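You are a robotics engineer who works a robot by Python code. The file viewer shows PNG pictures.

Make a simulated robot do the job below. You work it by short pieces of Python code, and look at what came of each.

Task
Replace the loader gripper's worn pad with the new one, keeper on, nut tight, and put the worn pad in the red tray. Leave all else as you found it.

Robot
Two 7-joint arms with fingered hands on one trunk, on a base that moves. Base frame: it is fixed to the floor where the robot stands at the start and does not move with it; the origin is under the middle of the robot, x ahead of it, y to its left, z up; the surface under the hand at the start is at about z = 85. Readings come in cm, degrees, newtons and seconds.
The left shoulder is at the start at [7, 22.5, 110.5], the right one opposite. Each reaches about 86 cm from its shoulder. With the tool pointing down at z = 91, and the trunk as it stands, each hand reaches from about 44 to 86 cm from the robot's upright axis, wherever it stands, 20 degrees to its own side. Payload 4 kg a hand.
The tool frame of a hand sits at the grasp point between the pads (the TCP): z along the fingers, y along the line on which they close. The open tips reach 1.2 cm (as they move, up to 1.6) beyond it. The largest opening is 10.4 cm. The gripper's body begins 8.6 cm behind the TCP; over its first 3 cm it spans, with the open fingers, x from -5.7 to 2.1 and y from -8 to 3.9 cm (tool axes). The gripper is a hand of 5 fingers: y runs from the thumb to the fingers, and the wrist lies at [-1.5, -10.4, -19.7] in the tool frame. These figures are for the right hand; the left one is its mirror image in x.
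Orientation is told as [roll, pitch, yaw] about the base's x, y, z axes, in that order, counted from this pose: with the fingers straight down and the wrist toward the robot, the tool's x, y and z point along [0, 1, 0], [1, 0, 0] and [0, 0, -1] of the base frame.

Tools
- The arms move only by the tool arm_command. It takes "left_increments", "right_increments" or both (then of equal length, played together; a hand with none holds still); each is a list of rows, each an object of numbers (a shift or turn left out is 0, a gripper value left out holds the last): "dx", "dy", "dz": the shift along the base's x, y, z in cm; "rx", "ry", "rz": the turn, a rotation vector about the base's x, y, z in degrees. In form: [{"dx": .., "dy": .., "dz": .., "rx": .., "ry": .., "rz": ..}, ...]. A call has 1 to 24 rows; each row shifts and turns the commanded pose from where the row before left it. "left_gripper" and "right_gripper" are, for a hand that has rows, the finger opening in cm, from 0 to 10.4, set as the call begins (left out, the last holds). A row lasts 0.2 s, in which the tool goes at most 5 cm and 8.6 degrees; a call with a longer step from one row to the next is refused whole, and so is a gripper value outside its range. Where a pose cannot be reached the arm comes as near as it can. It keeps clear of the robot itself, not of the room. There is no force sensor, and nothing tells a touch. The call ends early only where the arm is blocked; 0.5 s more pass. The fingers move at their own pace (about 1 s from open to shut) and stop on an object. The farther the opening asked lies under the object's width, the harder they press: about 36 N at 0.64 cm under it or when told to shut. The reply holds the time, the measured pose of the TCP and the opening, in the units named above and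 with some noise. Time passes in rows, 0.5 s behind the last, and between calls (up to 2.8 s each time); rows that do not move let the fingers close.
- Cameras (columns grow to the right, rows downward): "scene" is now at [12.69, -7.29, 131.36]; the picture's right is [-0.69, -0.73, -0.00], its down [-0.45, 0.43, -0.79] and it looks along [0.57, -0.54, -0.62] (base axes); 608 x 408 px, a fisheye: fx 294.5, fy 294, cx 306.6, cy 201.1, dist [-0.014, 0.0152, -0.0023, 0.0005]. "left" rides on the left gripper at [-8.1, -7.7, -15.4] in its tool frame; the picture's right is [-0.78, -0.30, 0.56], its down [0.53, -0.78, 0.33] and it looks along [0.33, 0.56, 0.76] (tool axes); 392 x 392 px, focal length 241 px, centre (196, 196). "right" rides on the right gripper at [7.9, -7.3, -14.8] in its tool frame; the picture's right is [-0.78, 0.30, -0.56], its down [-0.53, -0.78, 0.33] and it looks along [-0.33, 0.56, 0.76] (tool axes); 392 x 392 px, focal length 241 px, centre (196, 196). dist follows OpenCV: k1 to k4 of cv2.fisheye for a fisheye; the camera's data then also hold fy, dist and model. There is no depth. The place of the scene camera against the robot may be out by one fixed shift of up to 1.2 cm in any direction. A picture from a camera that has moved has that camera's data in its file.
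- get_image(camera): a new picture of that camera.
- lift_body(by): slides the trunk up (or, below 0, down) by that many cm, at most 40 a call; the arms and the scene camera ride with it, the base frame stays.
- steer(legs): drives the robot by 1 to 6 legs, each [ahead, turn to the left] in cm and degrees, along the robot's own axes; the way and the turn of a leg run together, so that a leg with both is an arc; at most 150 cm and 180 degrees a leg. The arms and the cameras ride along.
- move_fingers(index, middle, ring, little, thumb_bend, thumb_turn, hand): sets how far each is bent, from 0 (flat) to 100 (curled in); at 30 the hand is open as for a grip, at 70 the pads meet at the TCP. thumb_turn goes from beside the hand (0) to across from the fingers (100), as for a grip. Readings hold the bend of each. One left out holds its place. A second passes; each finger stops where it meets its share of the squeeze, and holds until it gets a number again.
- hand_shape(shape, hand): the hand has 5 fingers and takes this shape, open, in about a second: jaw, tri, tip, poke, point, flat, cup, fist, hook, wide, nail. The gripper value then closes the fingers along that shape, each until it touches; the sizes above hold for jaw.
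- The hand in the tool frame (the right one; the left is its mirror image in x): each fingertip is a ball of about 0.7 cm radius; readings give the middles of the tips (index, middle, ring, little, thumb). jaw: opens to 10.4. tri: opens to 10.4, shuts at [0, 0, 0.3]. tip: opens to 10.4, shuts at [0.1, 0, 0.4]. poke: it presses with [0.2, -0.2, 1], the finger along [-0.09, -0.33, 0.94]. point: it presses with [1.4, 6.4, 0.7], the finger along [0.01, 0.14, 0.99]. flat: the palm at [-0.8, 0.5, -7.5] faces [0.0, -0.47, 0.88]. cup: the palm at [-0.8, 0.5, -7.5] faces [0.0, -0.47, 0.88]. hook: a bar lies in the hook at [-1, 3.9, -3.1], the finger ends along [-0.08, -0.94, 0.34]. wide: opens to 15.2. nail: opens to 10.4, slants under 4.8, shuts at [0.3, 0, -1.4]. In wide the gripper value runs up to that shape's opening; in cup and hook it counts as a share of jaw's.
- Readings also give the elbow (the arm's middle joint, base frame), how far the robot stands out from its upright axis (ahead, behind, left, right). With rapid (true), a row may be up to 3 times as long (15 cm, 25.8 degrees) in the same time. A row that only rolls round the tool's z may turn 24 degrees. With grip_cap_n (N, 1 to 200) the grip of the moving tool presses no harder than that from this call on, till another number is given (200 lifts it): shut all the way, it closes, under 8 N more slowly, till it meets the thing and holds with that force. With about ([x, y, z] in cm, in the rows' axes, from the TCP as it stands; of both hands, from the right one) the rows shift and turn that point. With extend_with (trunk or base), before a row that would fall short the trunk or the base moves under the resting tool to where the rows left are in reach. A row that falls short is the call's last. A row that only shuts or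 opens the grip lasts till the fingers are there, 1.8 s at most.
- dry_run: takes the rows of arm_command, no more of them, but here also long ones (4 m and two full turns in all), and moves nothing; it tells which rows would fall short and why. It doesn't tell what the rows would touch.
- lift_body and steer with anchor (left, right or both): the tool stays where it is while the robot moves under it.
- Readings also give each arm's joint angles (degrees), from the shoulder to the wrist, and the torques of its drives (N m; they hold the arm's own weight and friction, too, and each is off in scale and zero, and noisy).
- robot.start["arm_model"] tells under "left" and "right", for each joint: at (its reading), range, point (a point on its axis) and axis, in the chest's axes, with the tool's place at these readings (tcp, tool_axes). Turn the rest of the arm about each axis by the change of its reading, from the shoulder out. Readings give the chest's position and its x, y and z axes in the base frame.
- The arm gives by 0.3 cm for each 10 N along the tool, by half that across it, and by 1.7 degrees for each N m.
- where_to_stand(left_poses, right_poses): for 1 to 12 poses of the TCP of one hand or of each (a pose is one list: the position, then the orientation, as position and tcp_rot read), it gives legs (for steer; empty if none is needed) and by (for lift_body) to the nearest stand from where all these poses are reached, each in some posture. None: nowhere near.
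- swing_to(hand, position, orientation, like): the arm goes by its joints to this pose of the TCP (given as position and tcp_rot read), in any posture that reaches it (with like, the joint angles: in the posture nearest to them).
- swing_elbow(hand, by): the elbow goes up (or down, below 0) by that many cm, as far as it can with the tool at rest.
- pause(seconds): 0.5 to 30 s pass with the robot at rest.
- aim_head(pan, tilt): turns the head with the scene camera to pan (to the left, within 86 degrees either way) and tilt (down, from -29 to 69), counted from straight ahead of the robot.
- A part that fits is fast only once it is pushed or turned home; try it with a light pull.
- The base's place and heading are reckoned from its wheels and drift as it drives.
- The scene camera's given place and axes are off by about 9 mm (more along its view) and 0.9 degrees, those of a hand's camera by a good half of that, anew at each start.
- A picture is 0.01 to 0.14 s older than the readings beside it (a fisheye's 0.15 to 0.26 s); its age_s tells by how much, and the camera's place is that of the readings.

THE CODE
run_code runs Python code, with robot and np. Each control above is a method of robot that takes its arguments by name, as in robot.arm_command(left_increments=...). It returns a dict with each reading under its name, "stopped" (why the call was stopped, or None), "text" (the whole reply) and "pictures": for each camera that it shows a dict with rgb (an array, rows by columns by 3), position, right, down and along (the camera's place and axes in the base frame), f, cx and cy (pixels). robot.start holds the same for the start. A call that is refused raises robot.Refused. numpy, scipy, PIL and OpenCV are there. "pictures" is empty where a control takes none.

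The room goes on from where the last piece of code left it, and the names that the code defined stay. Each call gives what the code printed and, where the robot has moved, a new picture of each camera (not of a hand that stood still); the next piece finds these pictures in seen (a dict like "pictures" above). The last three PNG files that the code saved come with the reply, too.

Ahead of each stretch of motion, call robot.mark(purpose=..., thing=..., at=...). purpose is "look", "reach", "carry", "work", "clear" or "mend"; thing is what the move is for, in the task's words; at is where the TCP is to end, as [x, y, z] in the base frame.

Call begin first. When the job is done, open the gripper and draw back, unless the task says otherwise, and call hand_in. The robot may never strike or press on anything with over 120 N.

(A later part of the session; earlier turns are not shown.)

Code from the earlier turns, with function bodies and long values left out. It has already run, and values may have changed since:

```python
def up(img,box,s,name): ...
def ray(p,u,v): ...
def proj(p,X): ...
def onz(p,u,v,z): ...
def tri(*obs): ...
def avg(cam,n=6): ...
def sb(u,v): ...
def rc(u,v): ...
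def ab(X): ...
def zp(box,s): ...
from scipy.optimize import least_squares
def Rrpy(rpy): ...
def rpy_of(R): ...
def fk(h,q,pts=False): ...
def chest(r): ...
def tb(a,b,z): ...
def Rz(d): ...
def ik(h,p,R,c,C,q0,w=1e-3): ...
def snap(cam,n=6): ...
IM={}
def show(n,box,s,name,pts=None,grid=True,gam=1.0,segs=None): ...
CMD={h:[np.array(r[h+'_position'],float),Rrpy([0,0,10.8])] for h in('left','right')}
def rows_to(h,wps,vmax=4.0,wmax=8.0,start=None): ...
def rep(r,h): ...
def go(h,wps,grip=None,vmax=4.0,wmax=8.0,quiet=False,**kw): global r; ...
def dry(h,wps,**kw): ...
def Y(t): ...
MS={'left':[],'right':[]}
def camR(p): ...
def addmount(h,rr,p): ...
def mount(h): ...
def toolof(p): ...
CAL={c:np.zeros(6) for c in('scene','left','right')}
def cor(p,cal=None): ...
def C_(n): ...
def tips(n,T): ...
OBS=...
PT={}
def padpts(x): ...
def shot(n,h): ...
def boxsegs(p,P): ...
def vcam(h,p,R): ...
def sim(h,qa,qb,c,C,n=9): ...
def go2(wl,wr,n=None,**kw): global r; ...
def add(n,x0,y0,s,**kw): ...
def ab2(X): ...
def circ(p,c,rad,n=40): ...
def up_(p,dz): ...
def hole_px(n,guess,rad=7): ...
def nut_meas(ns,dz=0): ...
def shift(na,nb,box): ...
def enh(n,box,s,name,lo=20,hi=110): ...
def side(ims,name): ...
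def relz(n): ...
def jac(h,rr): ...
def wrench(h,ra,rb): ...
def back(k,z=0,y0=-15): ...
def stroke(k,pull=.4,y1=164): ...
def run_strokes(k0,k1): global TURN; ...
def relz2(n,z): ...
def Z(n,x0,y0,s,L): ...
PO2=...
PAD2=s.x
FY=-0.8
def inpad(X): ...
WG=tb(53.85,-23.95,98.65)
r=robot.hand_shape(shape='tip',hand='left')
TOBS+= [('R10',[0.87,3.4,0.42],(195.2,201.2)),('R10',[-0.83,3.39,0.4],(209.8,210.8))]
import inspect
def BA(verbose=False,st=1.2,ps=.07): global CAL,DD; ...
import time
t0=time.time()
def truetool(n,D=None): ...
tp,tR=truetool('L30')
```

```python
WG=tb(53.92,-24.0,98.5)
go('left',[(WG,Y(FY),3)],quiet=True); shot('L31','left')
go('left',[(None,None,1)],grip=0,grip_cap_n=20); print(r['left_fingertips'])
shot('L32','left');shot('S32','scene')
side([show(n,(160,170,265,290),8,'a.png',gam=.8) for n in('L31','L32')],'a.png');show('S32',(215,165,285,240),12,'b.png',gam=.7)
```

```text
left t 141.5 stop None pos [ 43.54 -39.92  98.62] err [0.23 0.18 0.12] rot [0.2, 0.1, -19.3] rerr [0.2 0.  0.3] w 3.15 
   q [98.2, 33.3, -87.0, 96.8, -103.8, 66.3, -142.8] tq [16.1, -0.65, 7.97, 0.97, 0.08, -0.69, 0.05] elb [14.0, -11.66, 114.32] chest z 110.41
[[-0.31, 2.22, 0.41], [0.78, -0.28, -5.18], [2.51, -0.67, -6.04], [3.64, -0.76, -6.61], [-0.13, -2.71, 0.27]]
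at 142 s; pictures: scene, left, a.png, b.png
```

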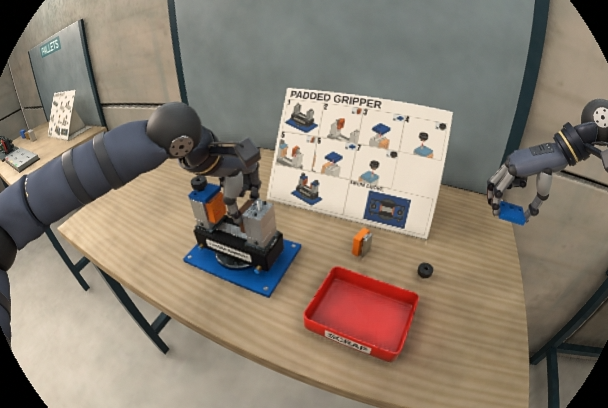

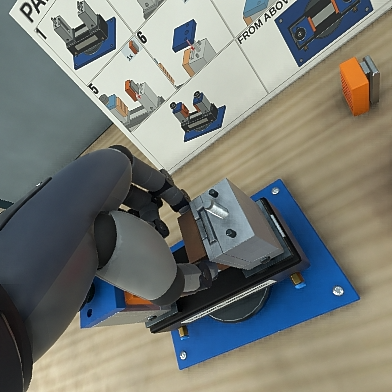

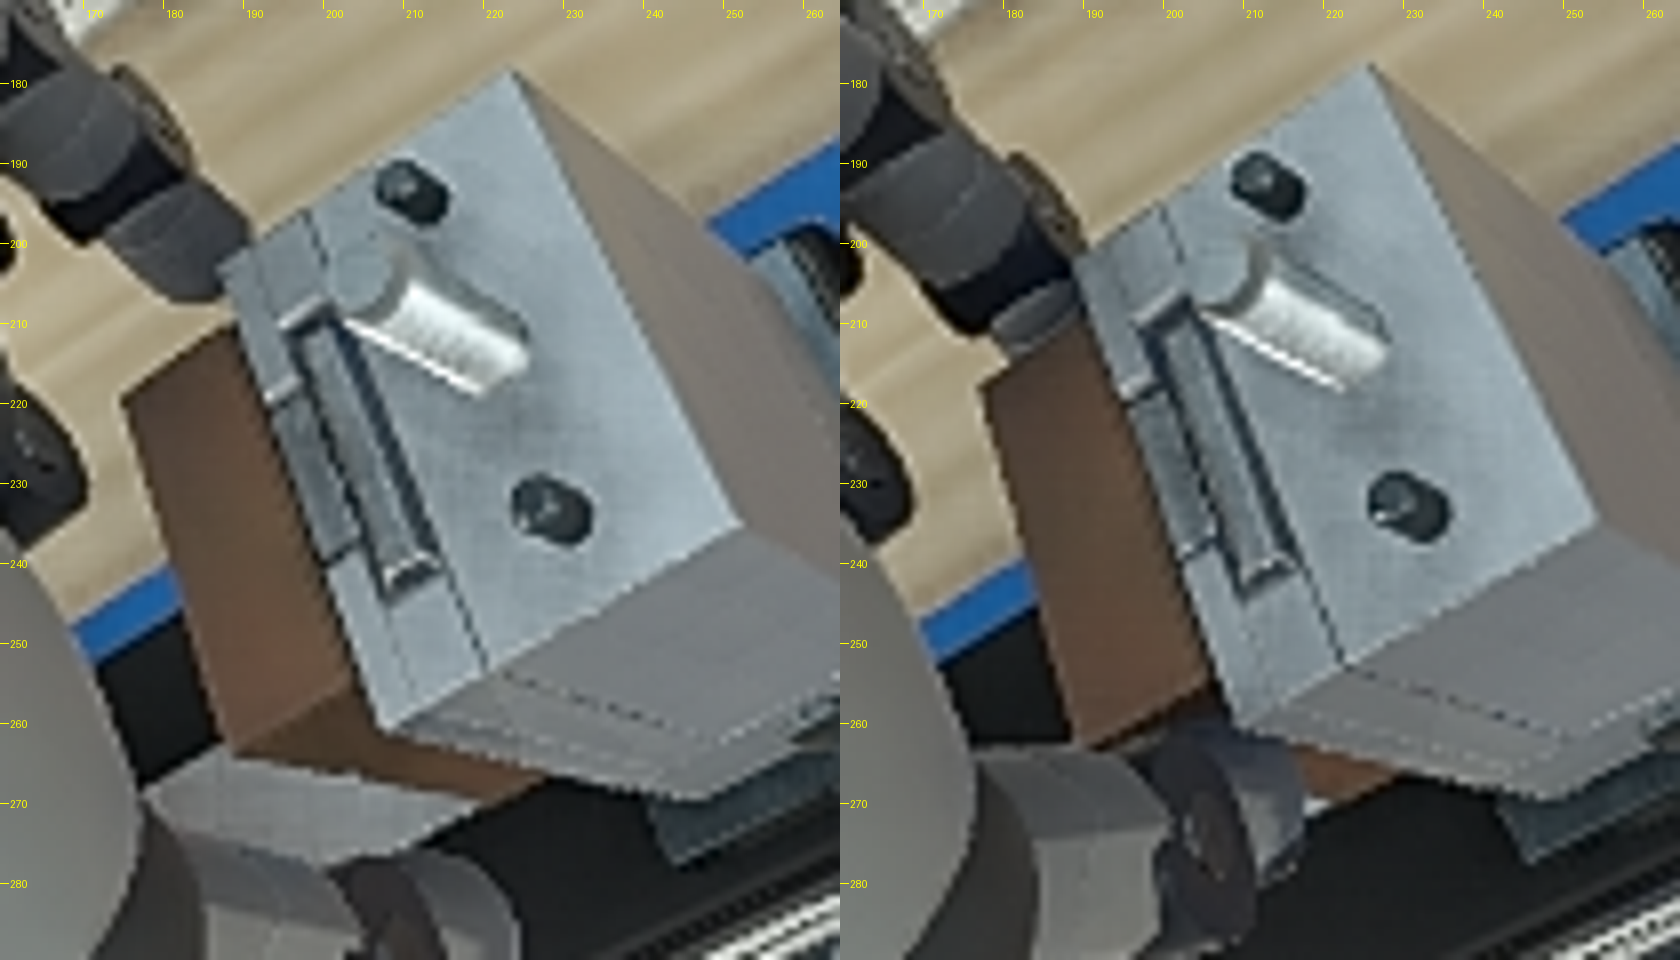

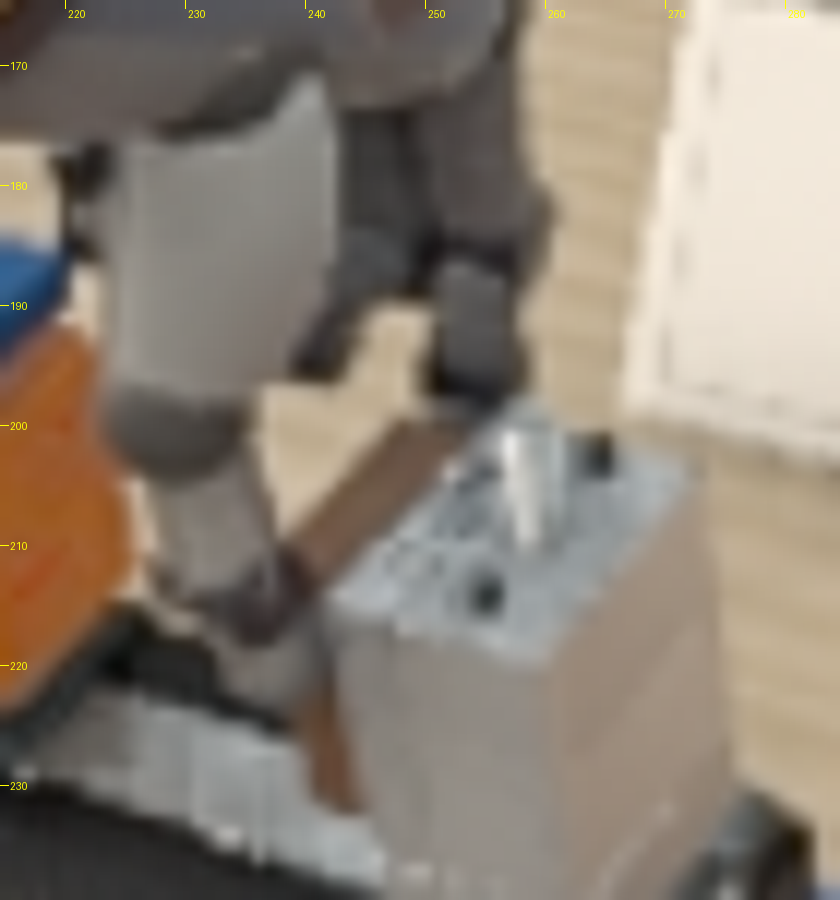

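```python
robot.mark(purpose='work',thing='worn pad',at=up_(WG,5.4).round(1).tolist())
go('left',[(up_(WG,1.2),None,3)]); print(r['left_fingertips'])
shot('L33','left')
show('L33',(160,170,265,290),8,'a.png',gam=.8)
```

```text
left t 142.8 stop None pos [ 43.42 -40.02  99.64] err [ 0.11  0.08 -0.06] rot [0.3, 0.2, -19.4] rerr [0.3 0.1 0.2] w 2.87 
   q [99.1, 33.1, -86.4, 96.5, -102.9, 67.3, -143.2] tq [17.04, 0.43, 9.4, -0.14, 0.05, -0.87, 0.2] elb [14.18, -11.73, 114.82] chest z 110.39
[[0.07, 2.12, 0.32], [0.79, -0.19, -5.95], [2.51, -0.49, -6.62], [3.73, -0.49, -6.97], [0.04, -2.66, 0.29]]
at 143 s; pictures: scene, left, a.png
```

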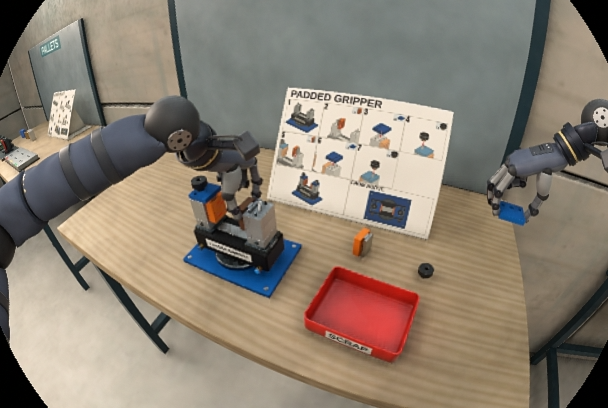

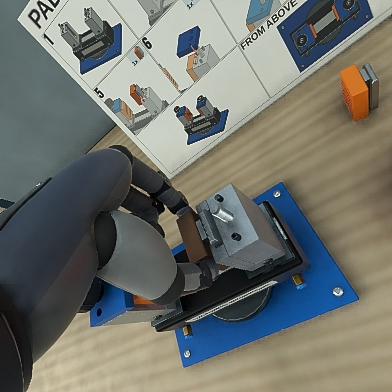

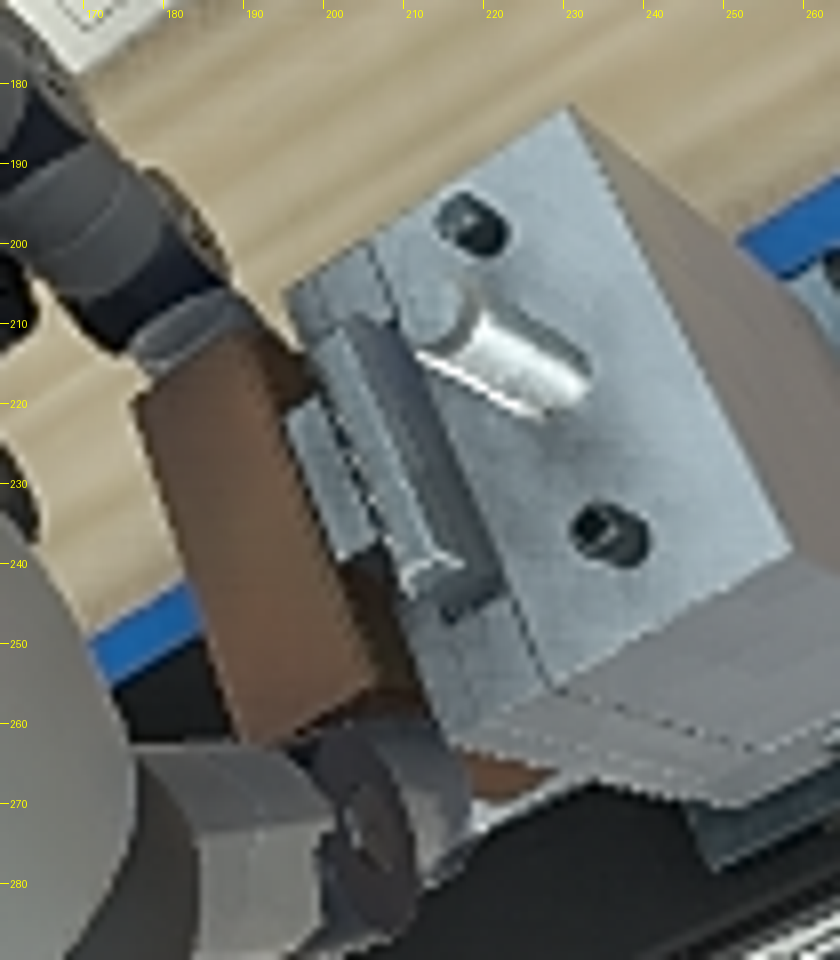

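```python
go('left',[(up_(WG,4.4),None,4)]); print(r['left_fingertips'])
shot('L34','left');shot('S34','scene');shot('R34','right')
go('left',[(up_(WG,5.5),None,2)]); print(r['left_fingertips'])
shot('L35','left');shot('S35','scene')
side([show(n,(165,185,285,290),8,'a.png',gam=.7) for n in('L34','L35')],'a.png');side([show(n,(215,155,285,230),12,'b.png',gam=.7) for n in('S34','S35')],'b.png')
```

```text
left t 144.0 stop None pos [ 43.46 -40.08 103.06] err [0.15 0.02 0.16] rot [-0.1, 0.1, -19.7] rerr [-0.1  0.1 -0.1] w 2.86 
   q [101.9, 32.2, -84.4, 94.4, -99.4, 70.1, -145.2] tq [18.21, -0.07, 8.97, -1.23, -0.53, -0.76, 0.21] elb [14.12, -12.26, 116.22] chest z 110.38
[[0.07, 2.12, 0.32], [0.79, -0.19, -5.95], [2.51, -0.49, -6.62], [3.72, -0.51, -7.15], [-0.08, -2.69, 0.36]]
left t 144.9 stop None pos [ 43.23 -39.94 104.25] err [-0.08  0.16  0.25] rot [0.1, 0.1, -19.3] rerr [0.1 0.1 0.3] w 2.89 
   q [102.9, 32.0, -83.8, 93.7, -98.5, 71.2, -145.5] tq [16.32, -0.74, 7.57, -0.44, -0.41, -0.66, 0.11] elb [13.9, -12.42, 116.91] chest z 110.39
[[0.07, 2.12, 0.32], [0.79, -0.19, -5.95], [2.51, -0.49, -6.62], [3.72, -0.51, -7.15], [-0.26, -2.66, 0.3]]
at 145 s; pictures: scene, left, a.png, b.png
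```

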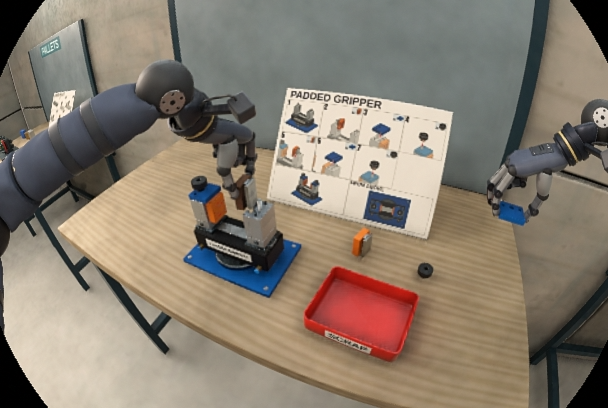

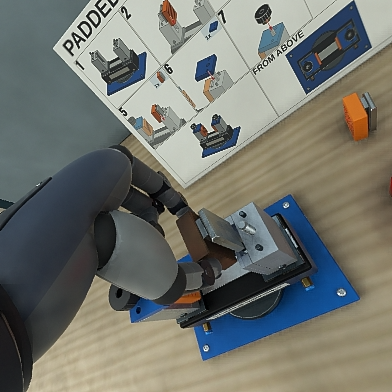

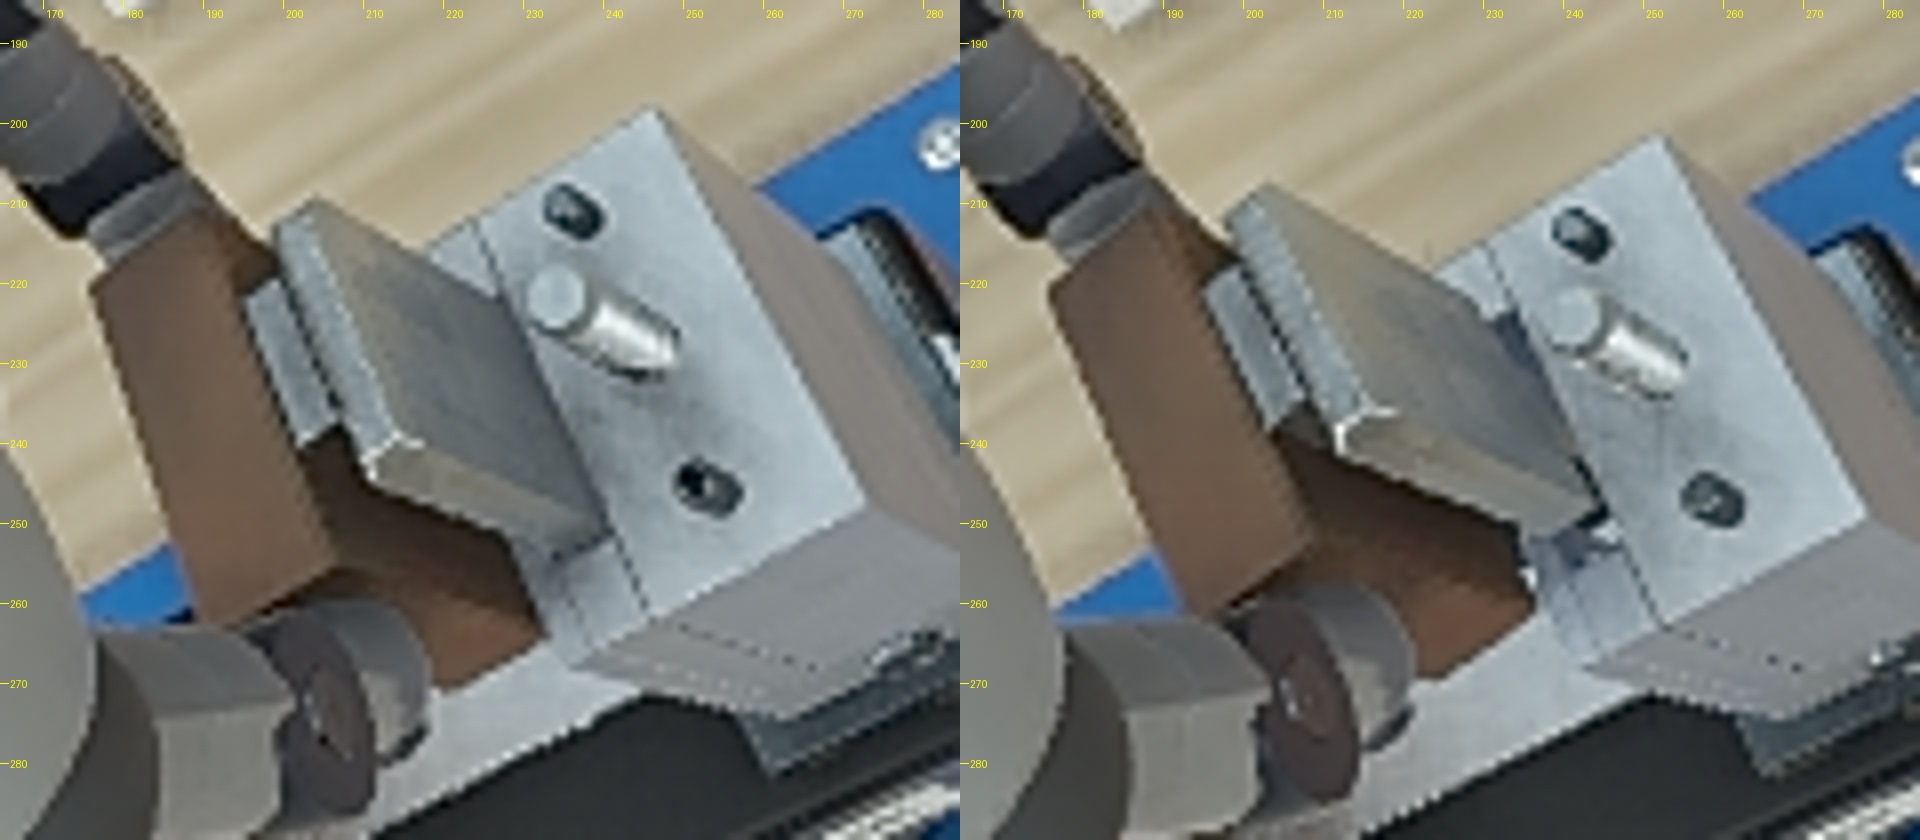

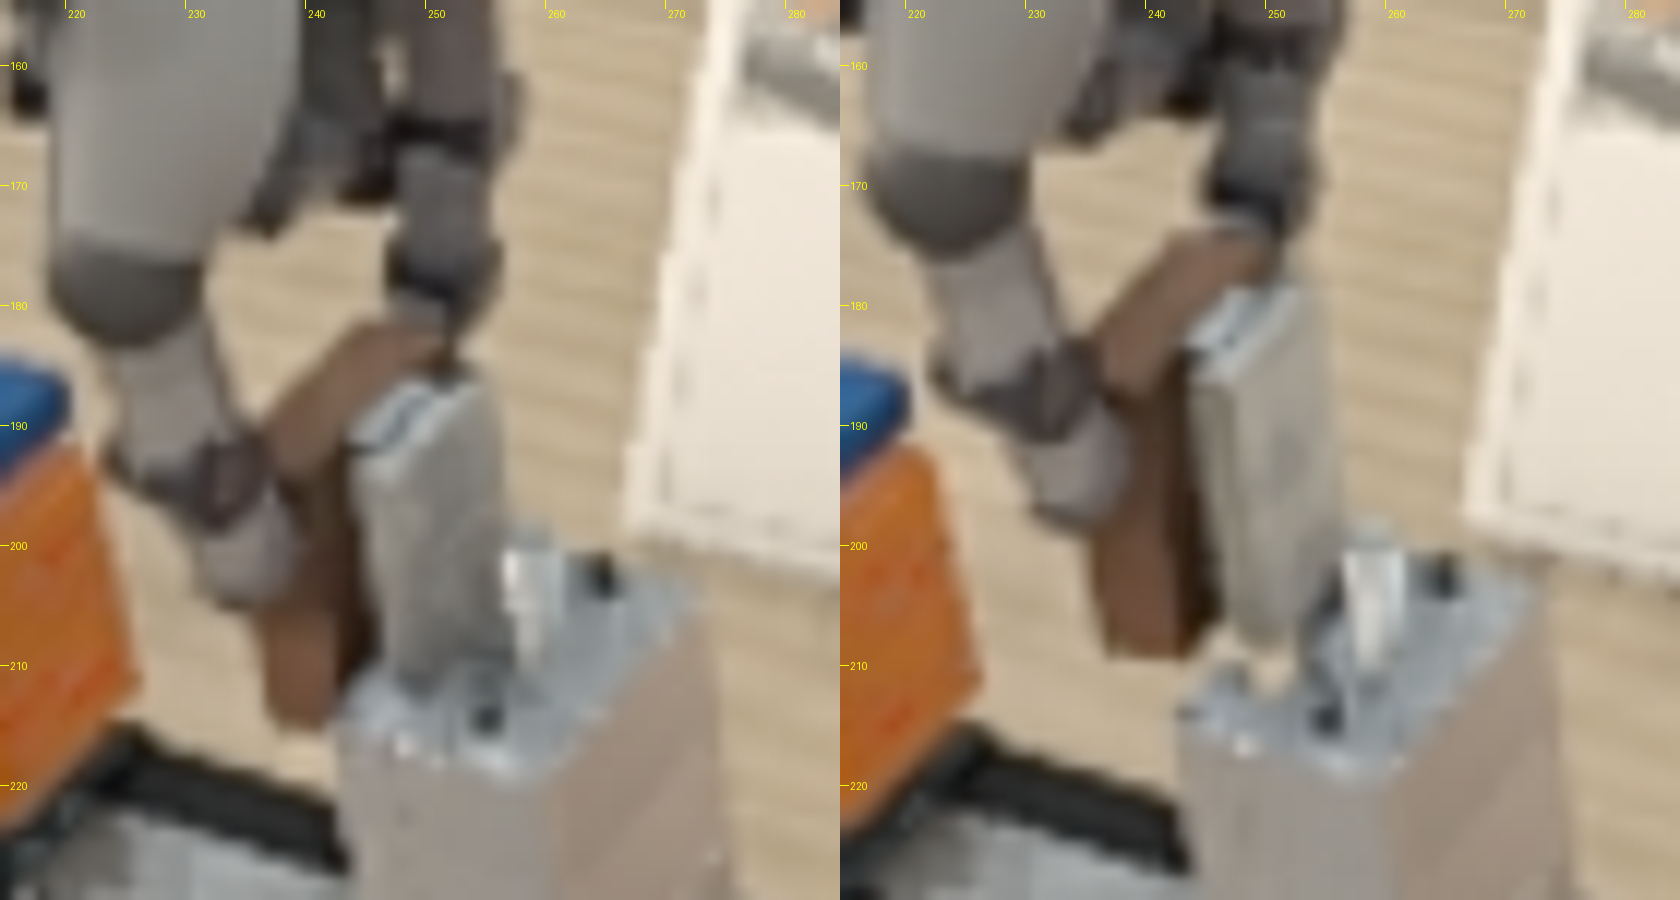

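```python
TP=tb(48.8,-48,89.2)
robot.mark(purpose='carry',thing='worn pad',at=TP.round(1).tolist())
WPS=[(up_(WG,8.5),None,1),(tb(52,-32,107.5),Y(0),3),(tb(49.3,-44,102),Y(0),4),(up_(TP,4),Y(0),3),(up_(TP,.8),None,2),(TP,None,2)]
dry('left',[w[:2] for w in WPS]+[(up_(TP,7),None),(tb(60,-44,97),Y(-12)),(tb(64.8,-43.3,89),Y(-17))])
go('left',WPS)
shot('L36','left');shot('S36','scene');shot('R36','right')
show('R36',(0,0,200,200),6,'a.png',gam=.8)
```

```text
every row is in reach
left fingertips at the last pose, as now bent (base frame): [[49.2, -63.0, 88.7], [47.7, -61.0, 95.0], [48.5, -59.5, 95.7], [49.1, -58.5, 96.2], [45.0, -60.4, 88.8]]
left t 148.2 stop None pos [ 30.72 -61.12  89.43] err [-0.01  0.05  0.23] rot [0.0, 0.0, -18.2] rerr [0.  0.  0.6] w 2.89 
   q [97.0, 5.5, -98.3, 111.2, -123.6, 73.7, -95.7] tq [13.0, 0.68, 6.92, 0.05, -0.35, -0.24, 0.08] elb [21.6, -25.72, 114.12] chest z 110.46
at 148 s; pictures: scene, left, a.png
```

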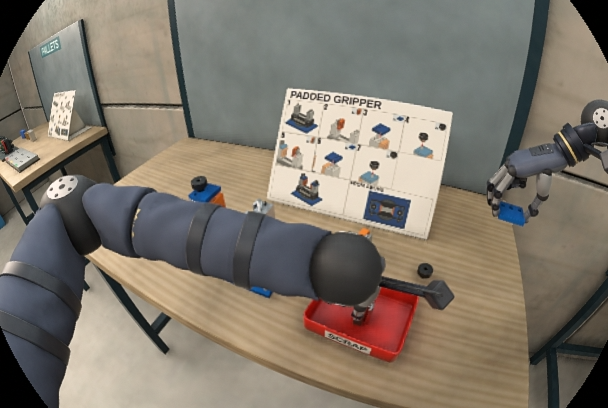

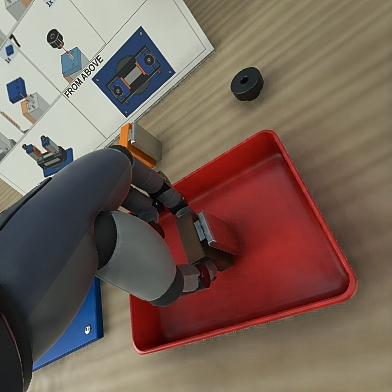

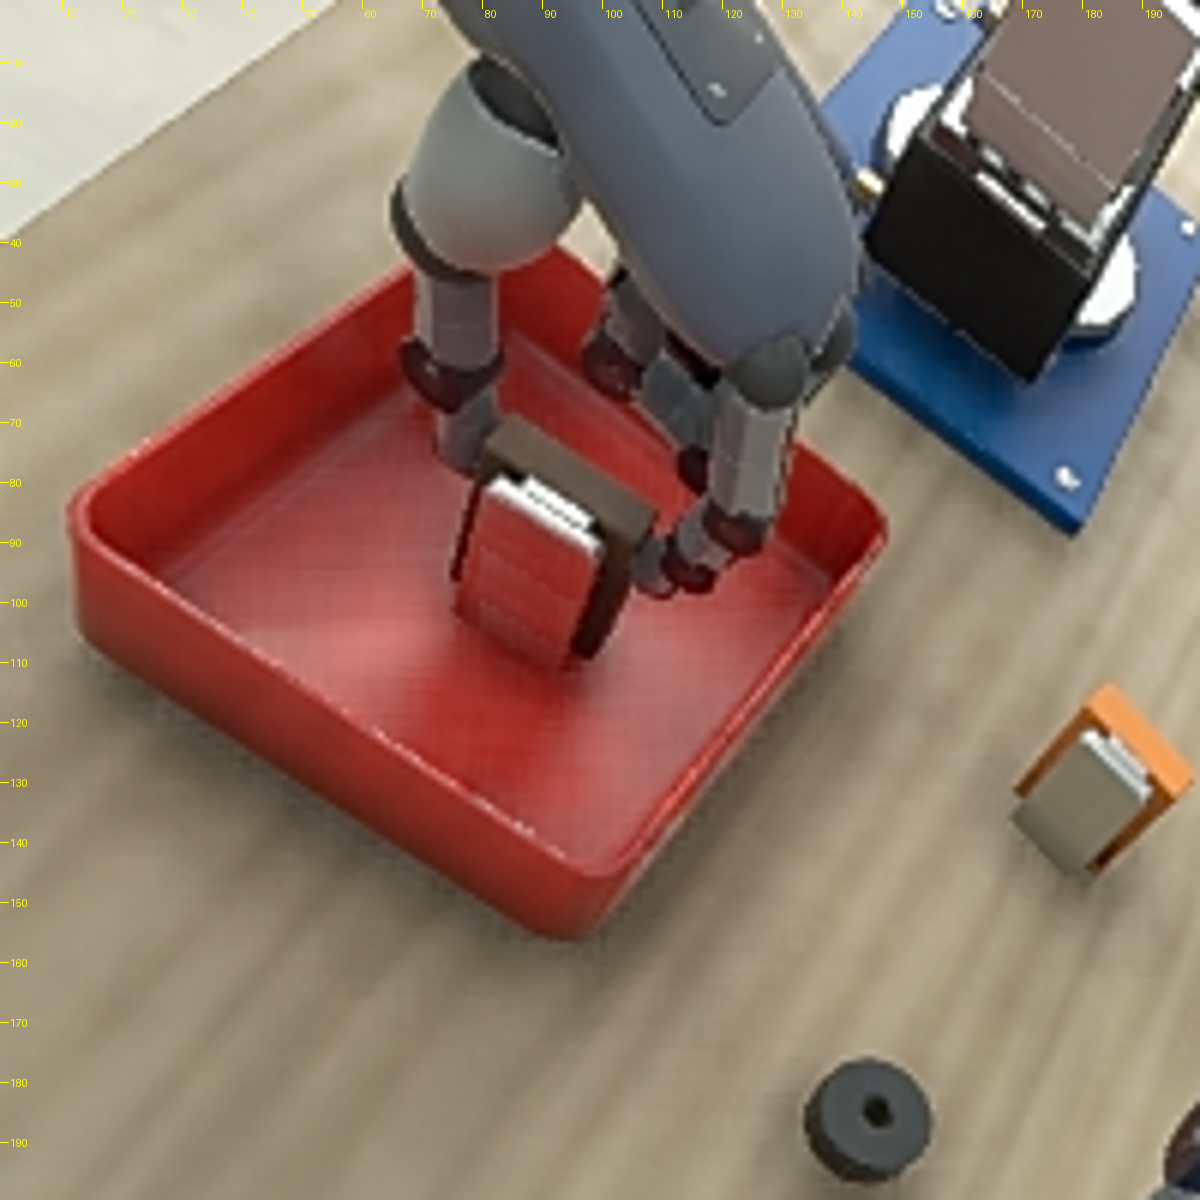

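```python
robot.mark(purpose='clear',thing='worn pad',at=up_(TP,5).round(1).tolist())
go('left',[(None,None,1)],grip=6.2,quiet=True)
go('left',[(up_(TP,4.5),None,2)],quiet=True)
s=least_squares(lambda x:np.concatenate([proj(cor(IM[n],{IM[n]['cam']:CAL[IM[n]['cam']]+DD.get(n,0)}),padpts(x)(*k))-uv for n,k,uv in PO2]),PAD2);print(s.x.round(2)); PAD2=s.x
NY=PAD2[3]-180; NG=tb(PAD2[0],PAD2[1],89.0)+Y(NY)[:,0]*0.05
robot.mark(purpose='reach',thing='new pad',at=NG.round(1).tolist())
go('left',[(tb(57,-45.5,96),Y(-9),3),(up_(NG,3.5),Y(NY),3)])
shot('L37','left');shot('R37','right')
show('L37',(165,185,285,300),9,'a.png',gam=.8,segs=boxsegs(C_('L37'),padpts(PAD2)));show('R37',(60,50,210,160),8,'b.png',gam=.8,segs=boxsegs(C_('R37'),padpts(PAD2)))
```

```text
[ 64.79 -43.44  85.17 163.08   3.95   1.48   4.79]
left t 152.5 stop None pos [ 47.28 -61.88  92.68] err [-0.08  0.08  0.18] rot [0.1, -0.1, -35.7] rerr [ 0.  -0.1  0. ] w 6.33 
   q [93.8, 0.0, -91.9, 70.2, -102.8, 56.0, -151.2] tq [18.2, 1.04, 7.31, 0.4, -0.28, -0.8, 0.13] elb [22.28, -28.79, 112.71] chest z 110.45
at 152 s; pictures: scene, left, a.png, b.png
```

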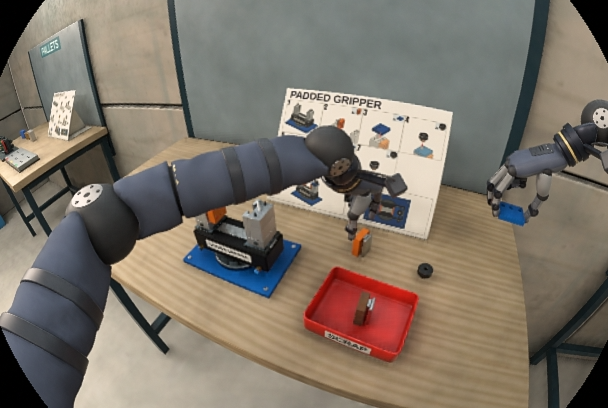

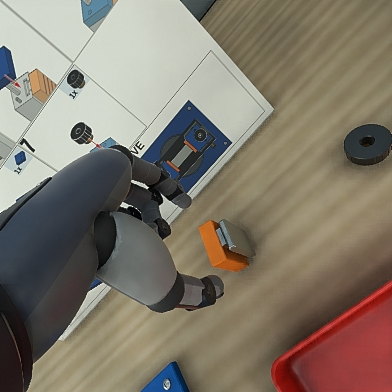

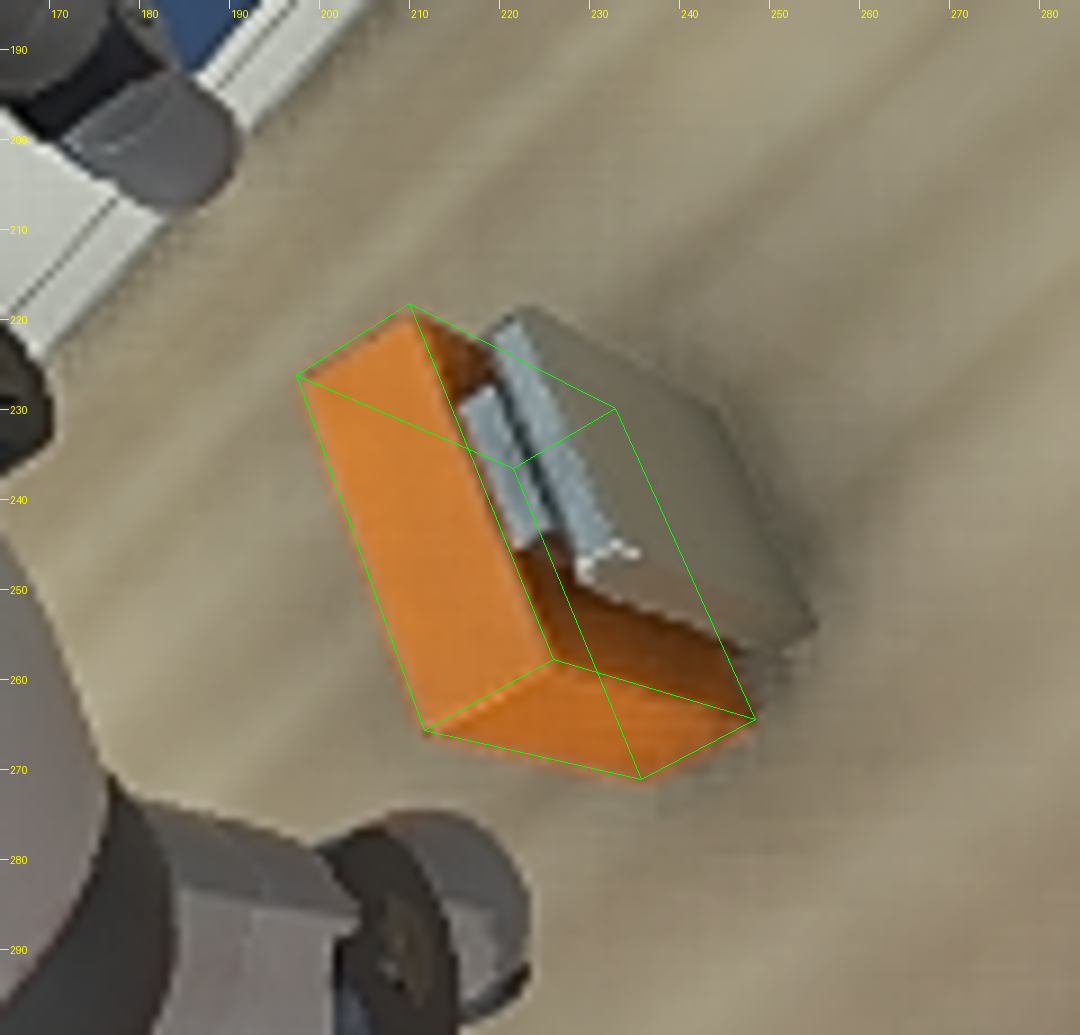

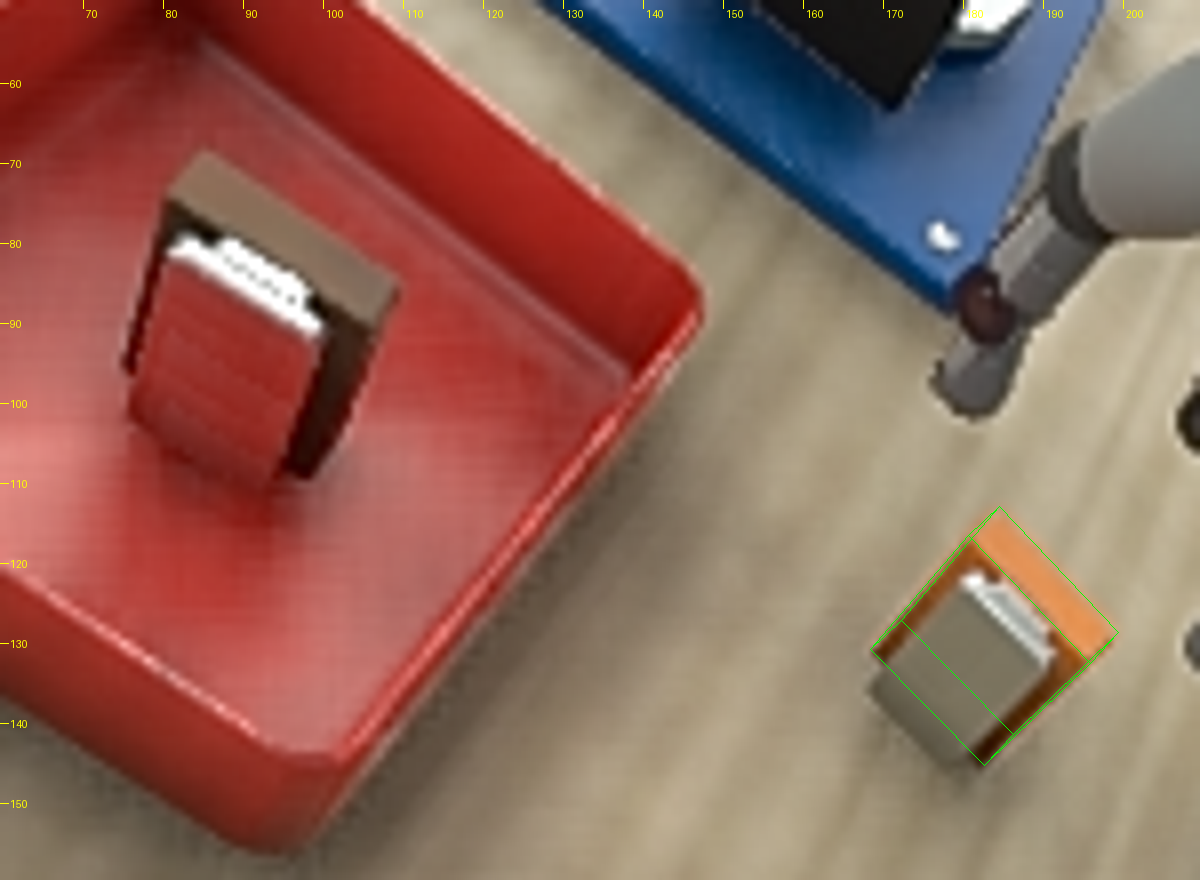

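```python
tp,tR=toolof(IM['L37']); print('pad top centre in tool',(tR.T@(padpts(PAD2)(0,0,1)-tp)).round(2))
go('left',[(NG,Y(NY),3)],quiet=True)
go('left',[(None,None,1)],grip=0,grip_cap_n=20); print(r['left_fingertips'])
shot('L38','left')
robot.mark(purpose='carry',thing='new pad',at=up_(WG,6).round(1).tolist())
go('left',[(up_(NG,2),None,1),(tb(63,-43,99),Y(-14),3),(tb(58,-37,108),Y(-7),4),(up_(WG,9),Y(FY),4),(up_(WG,6.2),None,2)]); print(r['left_fingertips'])
shot('L39','left');shot('S39','scene')
side([show(n,(165,185,285,290),8,'a.png',gam=.7) for n in('L38','L39')],'a.png');side([show(n,(215,155,285,230),12,'b.png',gam=.7) for n in('S35','S39')],'b.png')
```

```text
pad top centre in tool [-0.05  0.23  2.8 ]
left t 155.3 stop None pos [ 47.29 -61.83  89.27] err [-0.07  0.13  0.27] rot [0.1, -0.1, -35.7] rerr [ 0.  -0.1  0. ] w 3.34 
   q [90.8, -0.1, -94.1, 70.3, -105.6, 53.1, -149.8] tq [17.69, -0.19, 7.76, 0.34, -0.23, -0.78, 0.11] elb [22.09, -28.92, 110.7] chest z 110.45
[[0.08, 2.15, 0.41], [0.94, -0.44, -5.17], [2.51, -0.69, -6.0], [3.56, -0.79, -6.49], [0.01, -2.72, 0.29]]
left t 158.6 stop None pos [ 43.27 -39.85 104.85] err [-0.04  0.25  0.15] rot [0.3, 0.2, -19.8] rerr [ 0.3  0.1 -0.2] w 3.25 
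   q [104.6, 32.1, -85.2, 93.5, -97.0, 70.6, -145.8] tq [15.79, -0.86, 8.04, -0.78, -0.28, -0.75, 0.1] elb [14.03, -12.22, 118.27] chest z 110.45
[[-0.2, 2.2, 0.38], [0.88, -0.11, -5.94], [2.56, -0.5, -6.52], [3.72, -0.47, -7.15], [-0.04, -2.57, 0.35]]
at 159 s; pictures: scene, left, a.png, b.png
```

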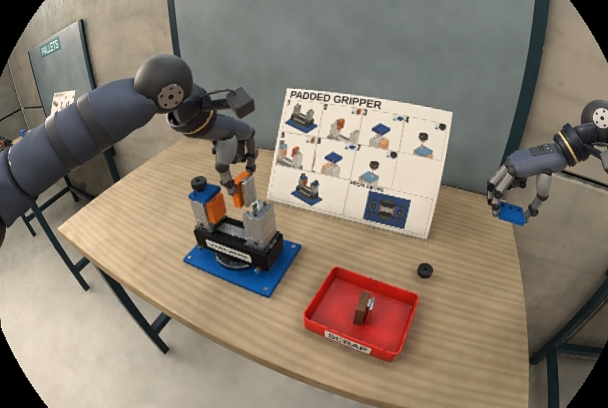

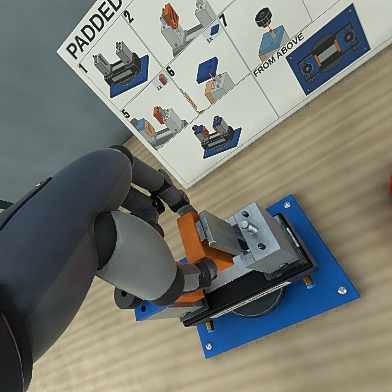

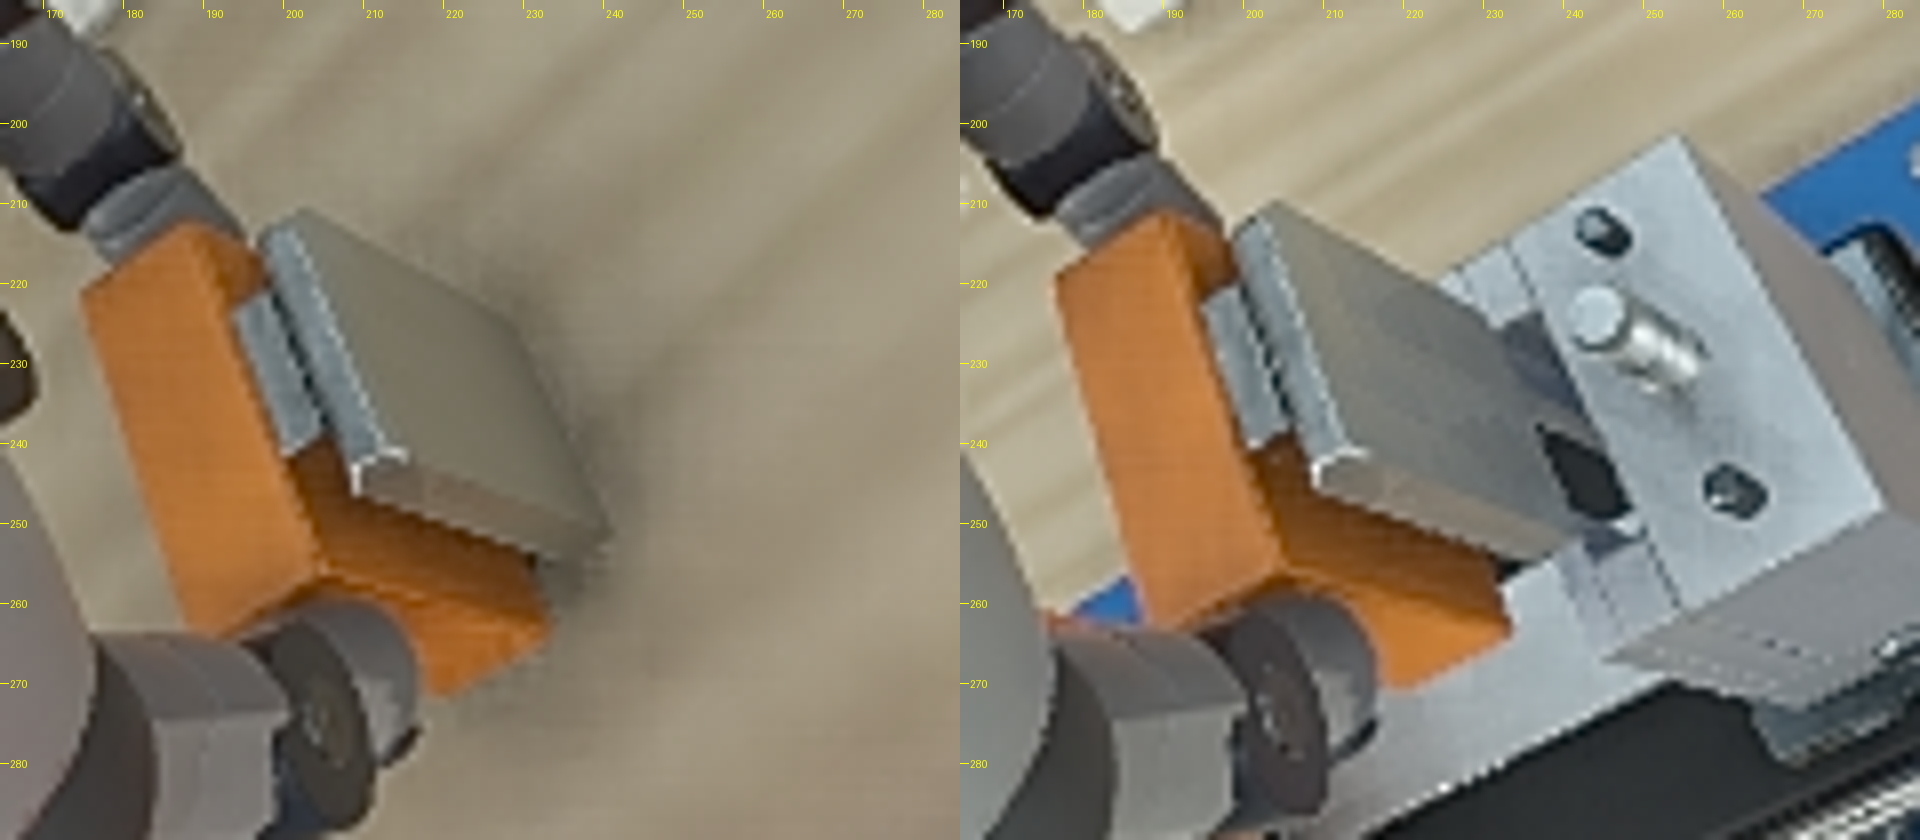

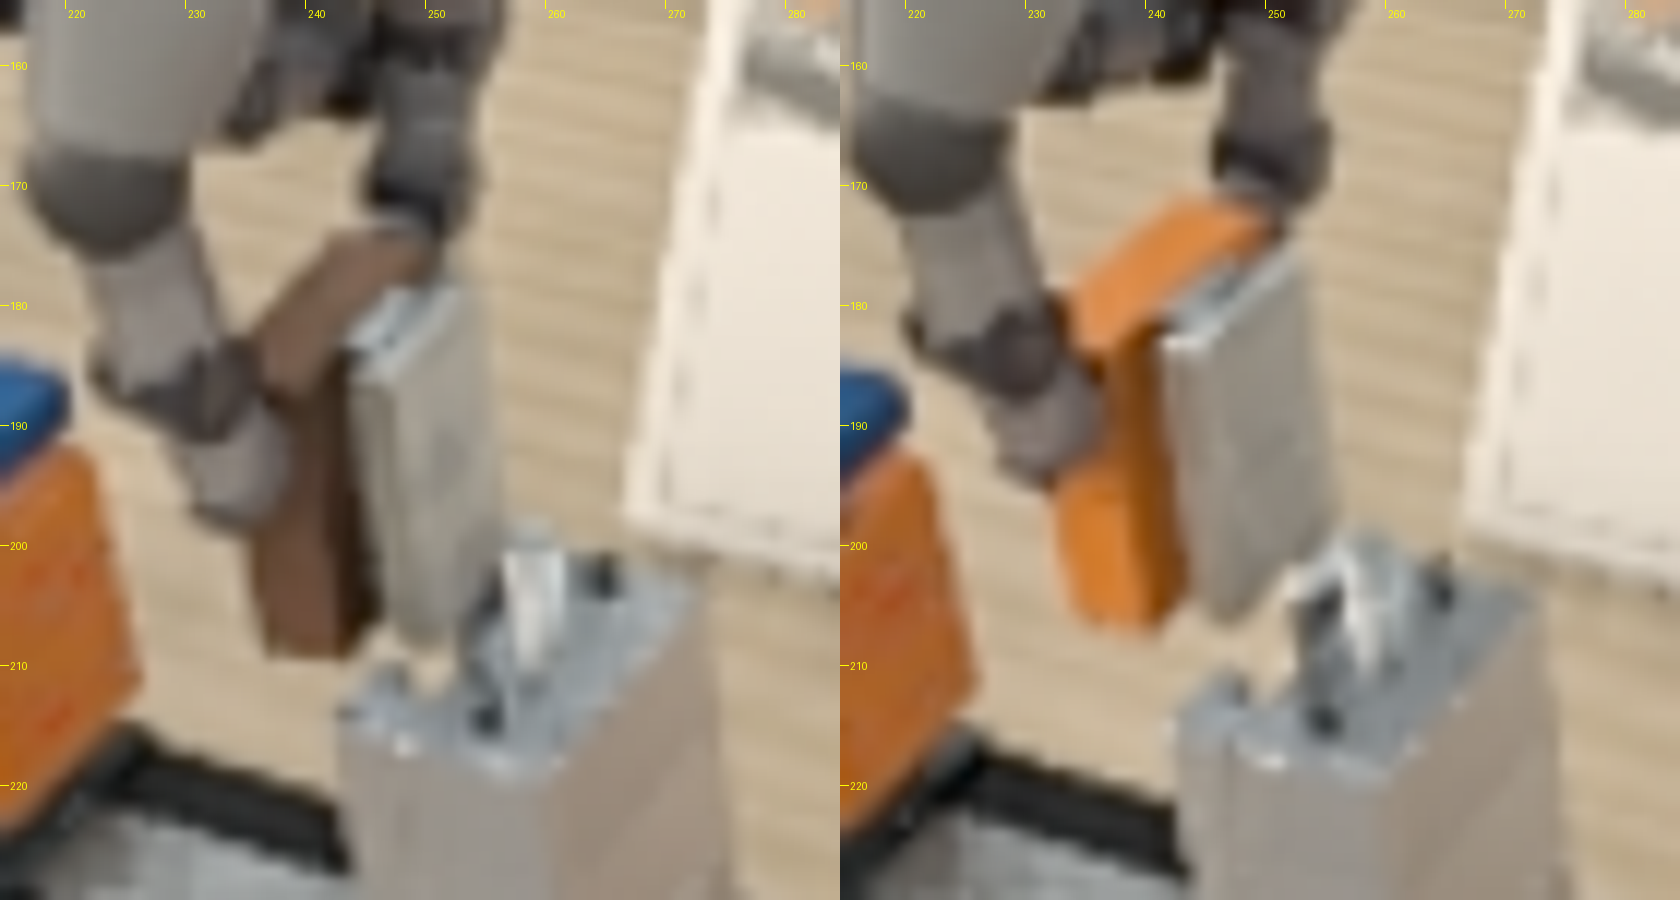

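```python
robot.mark(purpose='carry',thing='keeper',at=tb(60,-39,104).round(1).tolist())
v=vcam('right',tb(60,-39,104),Y(78)); print(ab(v['position']),proj(v,tb(53.8,-25.6,99.6)),proj(v,tb(53.8,-25.6,105)))
dry('right',[(tb(60,-39,104),Y(78))])
go('right',[(tb(60,-39,104),Y(78))])
for n,h in(('L40','left'),('R40','right'),('S40','scene')): IM[n]=snap(h,10)
show('L40',(170,195,285,280),14,'a.png',gam=.7)
q=proj(C_('R40'),tb(53.8,-25.6,101)).astype(int);print(q);BR=(q[0]-40,q[1]-55,q[0]+50,q[1]+45);print(BR);show('R40',BR,12,'b.png',gam=.8)
show('L34',(170,195,285,280),14,'c.png',gam=.7)
```

```text
[ 50.1 -45.4 120.6] [142.80205089 115.86689076] [164.62437488  82.57748118]
every row is in reach
right fingertips at the last pose, as now bent (base frame): [[44.9, -53.4, 103.4], [46.5, -54.2, 103.4], [46.2, -57.9, 110.4], [47.1, -58.7, 110.8], [42.8, -59.0, 103.5]]
right t 160.8 stop None pos [ 44.35 -56.07 103.86] err [ 0.12  0.19 -0.14] rot [-0.2, 0.0, 59.1] rerr [-0.1 -0.2 -0.1] w 4.17 
   q [102.6, 41.6, -84.1, 96.0, 95.8, -66.5, 8.4] tq [16.98, -0.53, 7.54, -1.25, -0.26, 0.95, 0.02] elb [26.31, -92.67, 116.11] chest z 110.34
[147 107]
(np.int64(107), np.int64(52), np.int64(197), np.int64(152))
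at 161 s; pictures: scene, right, a.png, b.png, c.png
```

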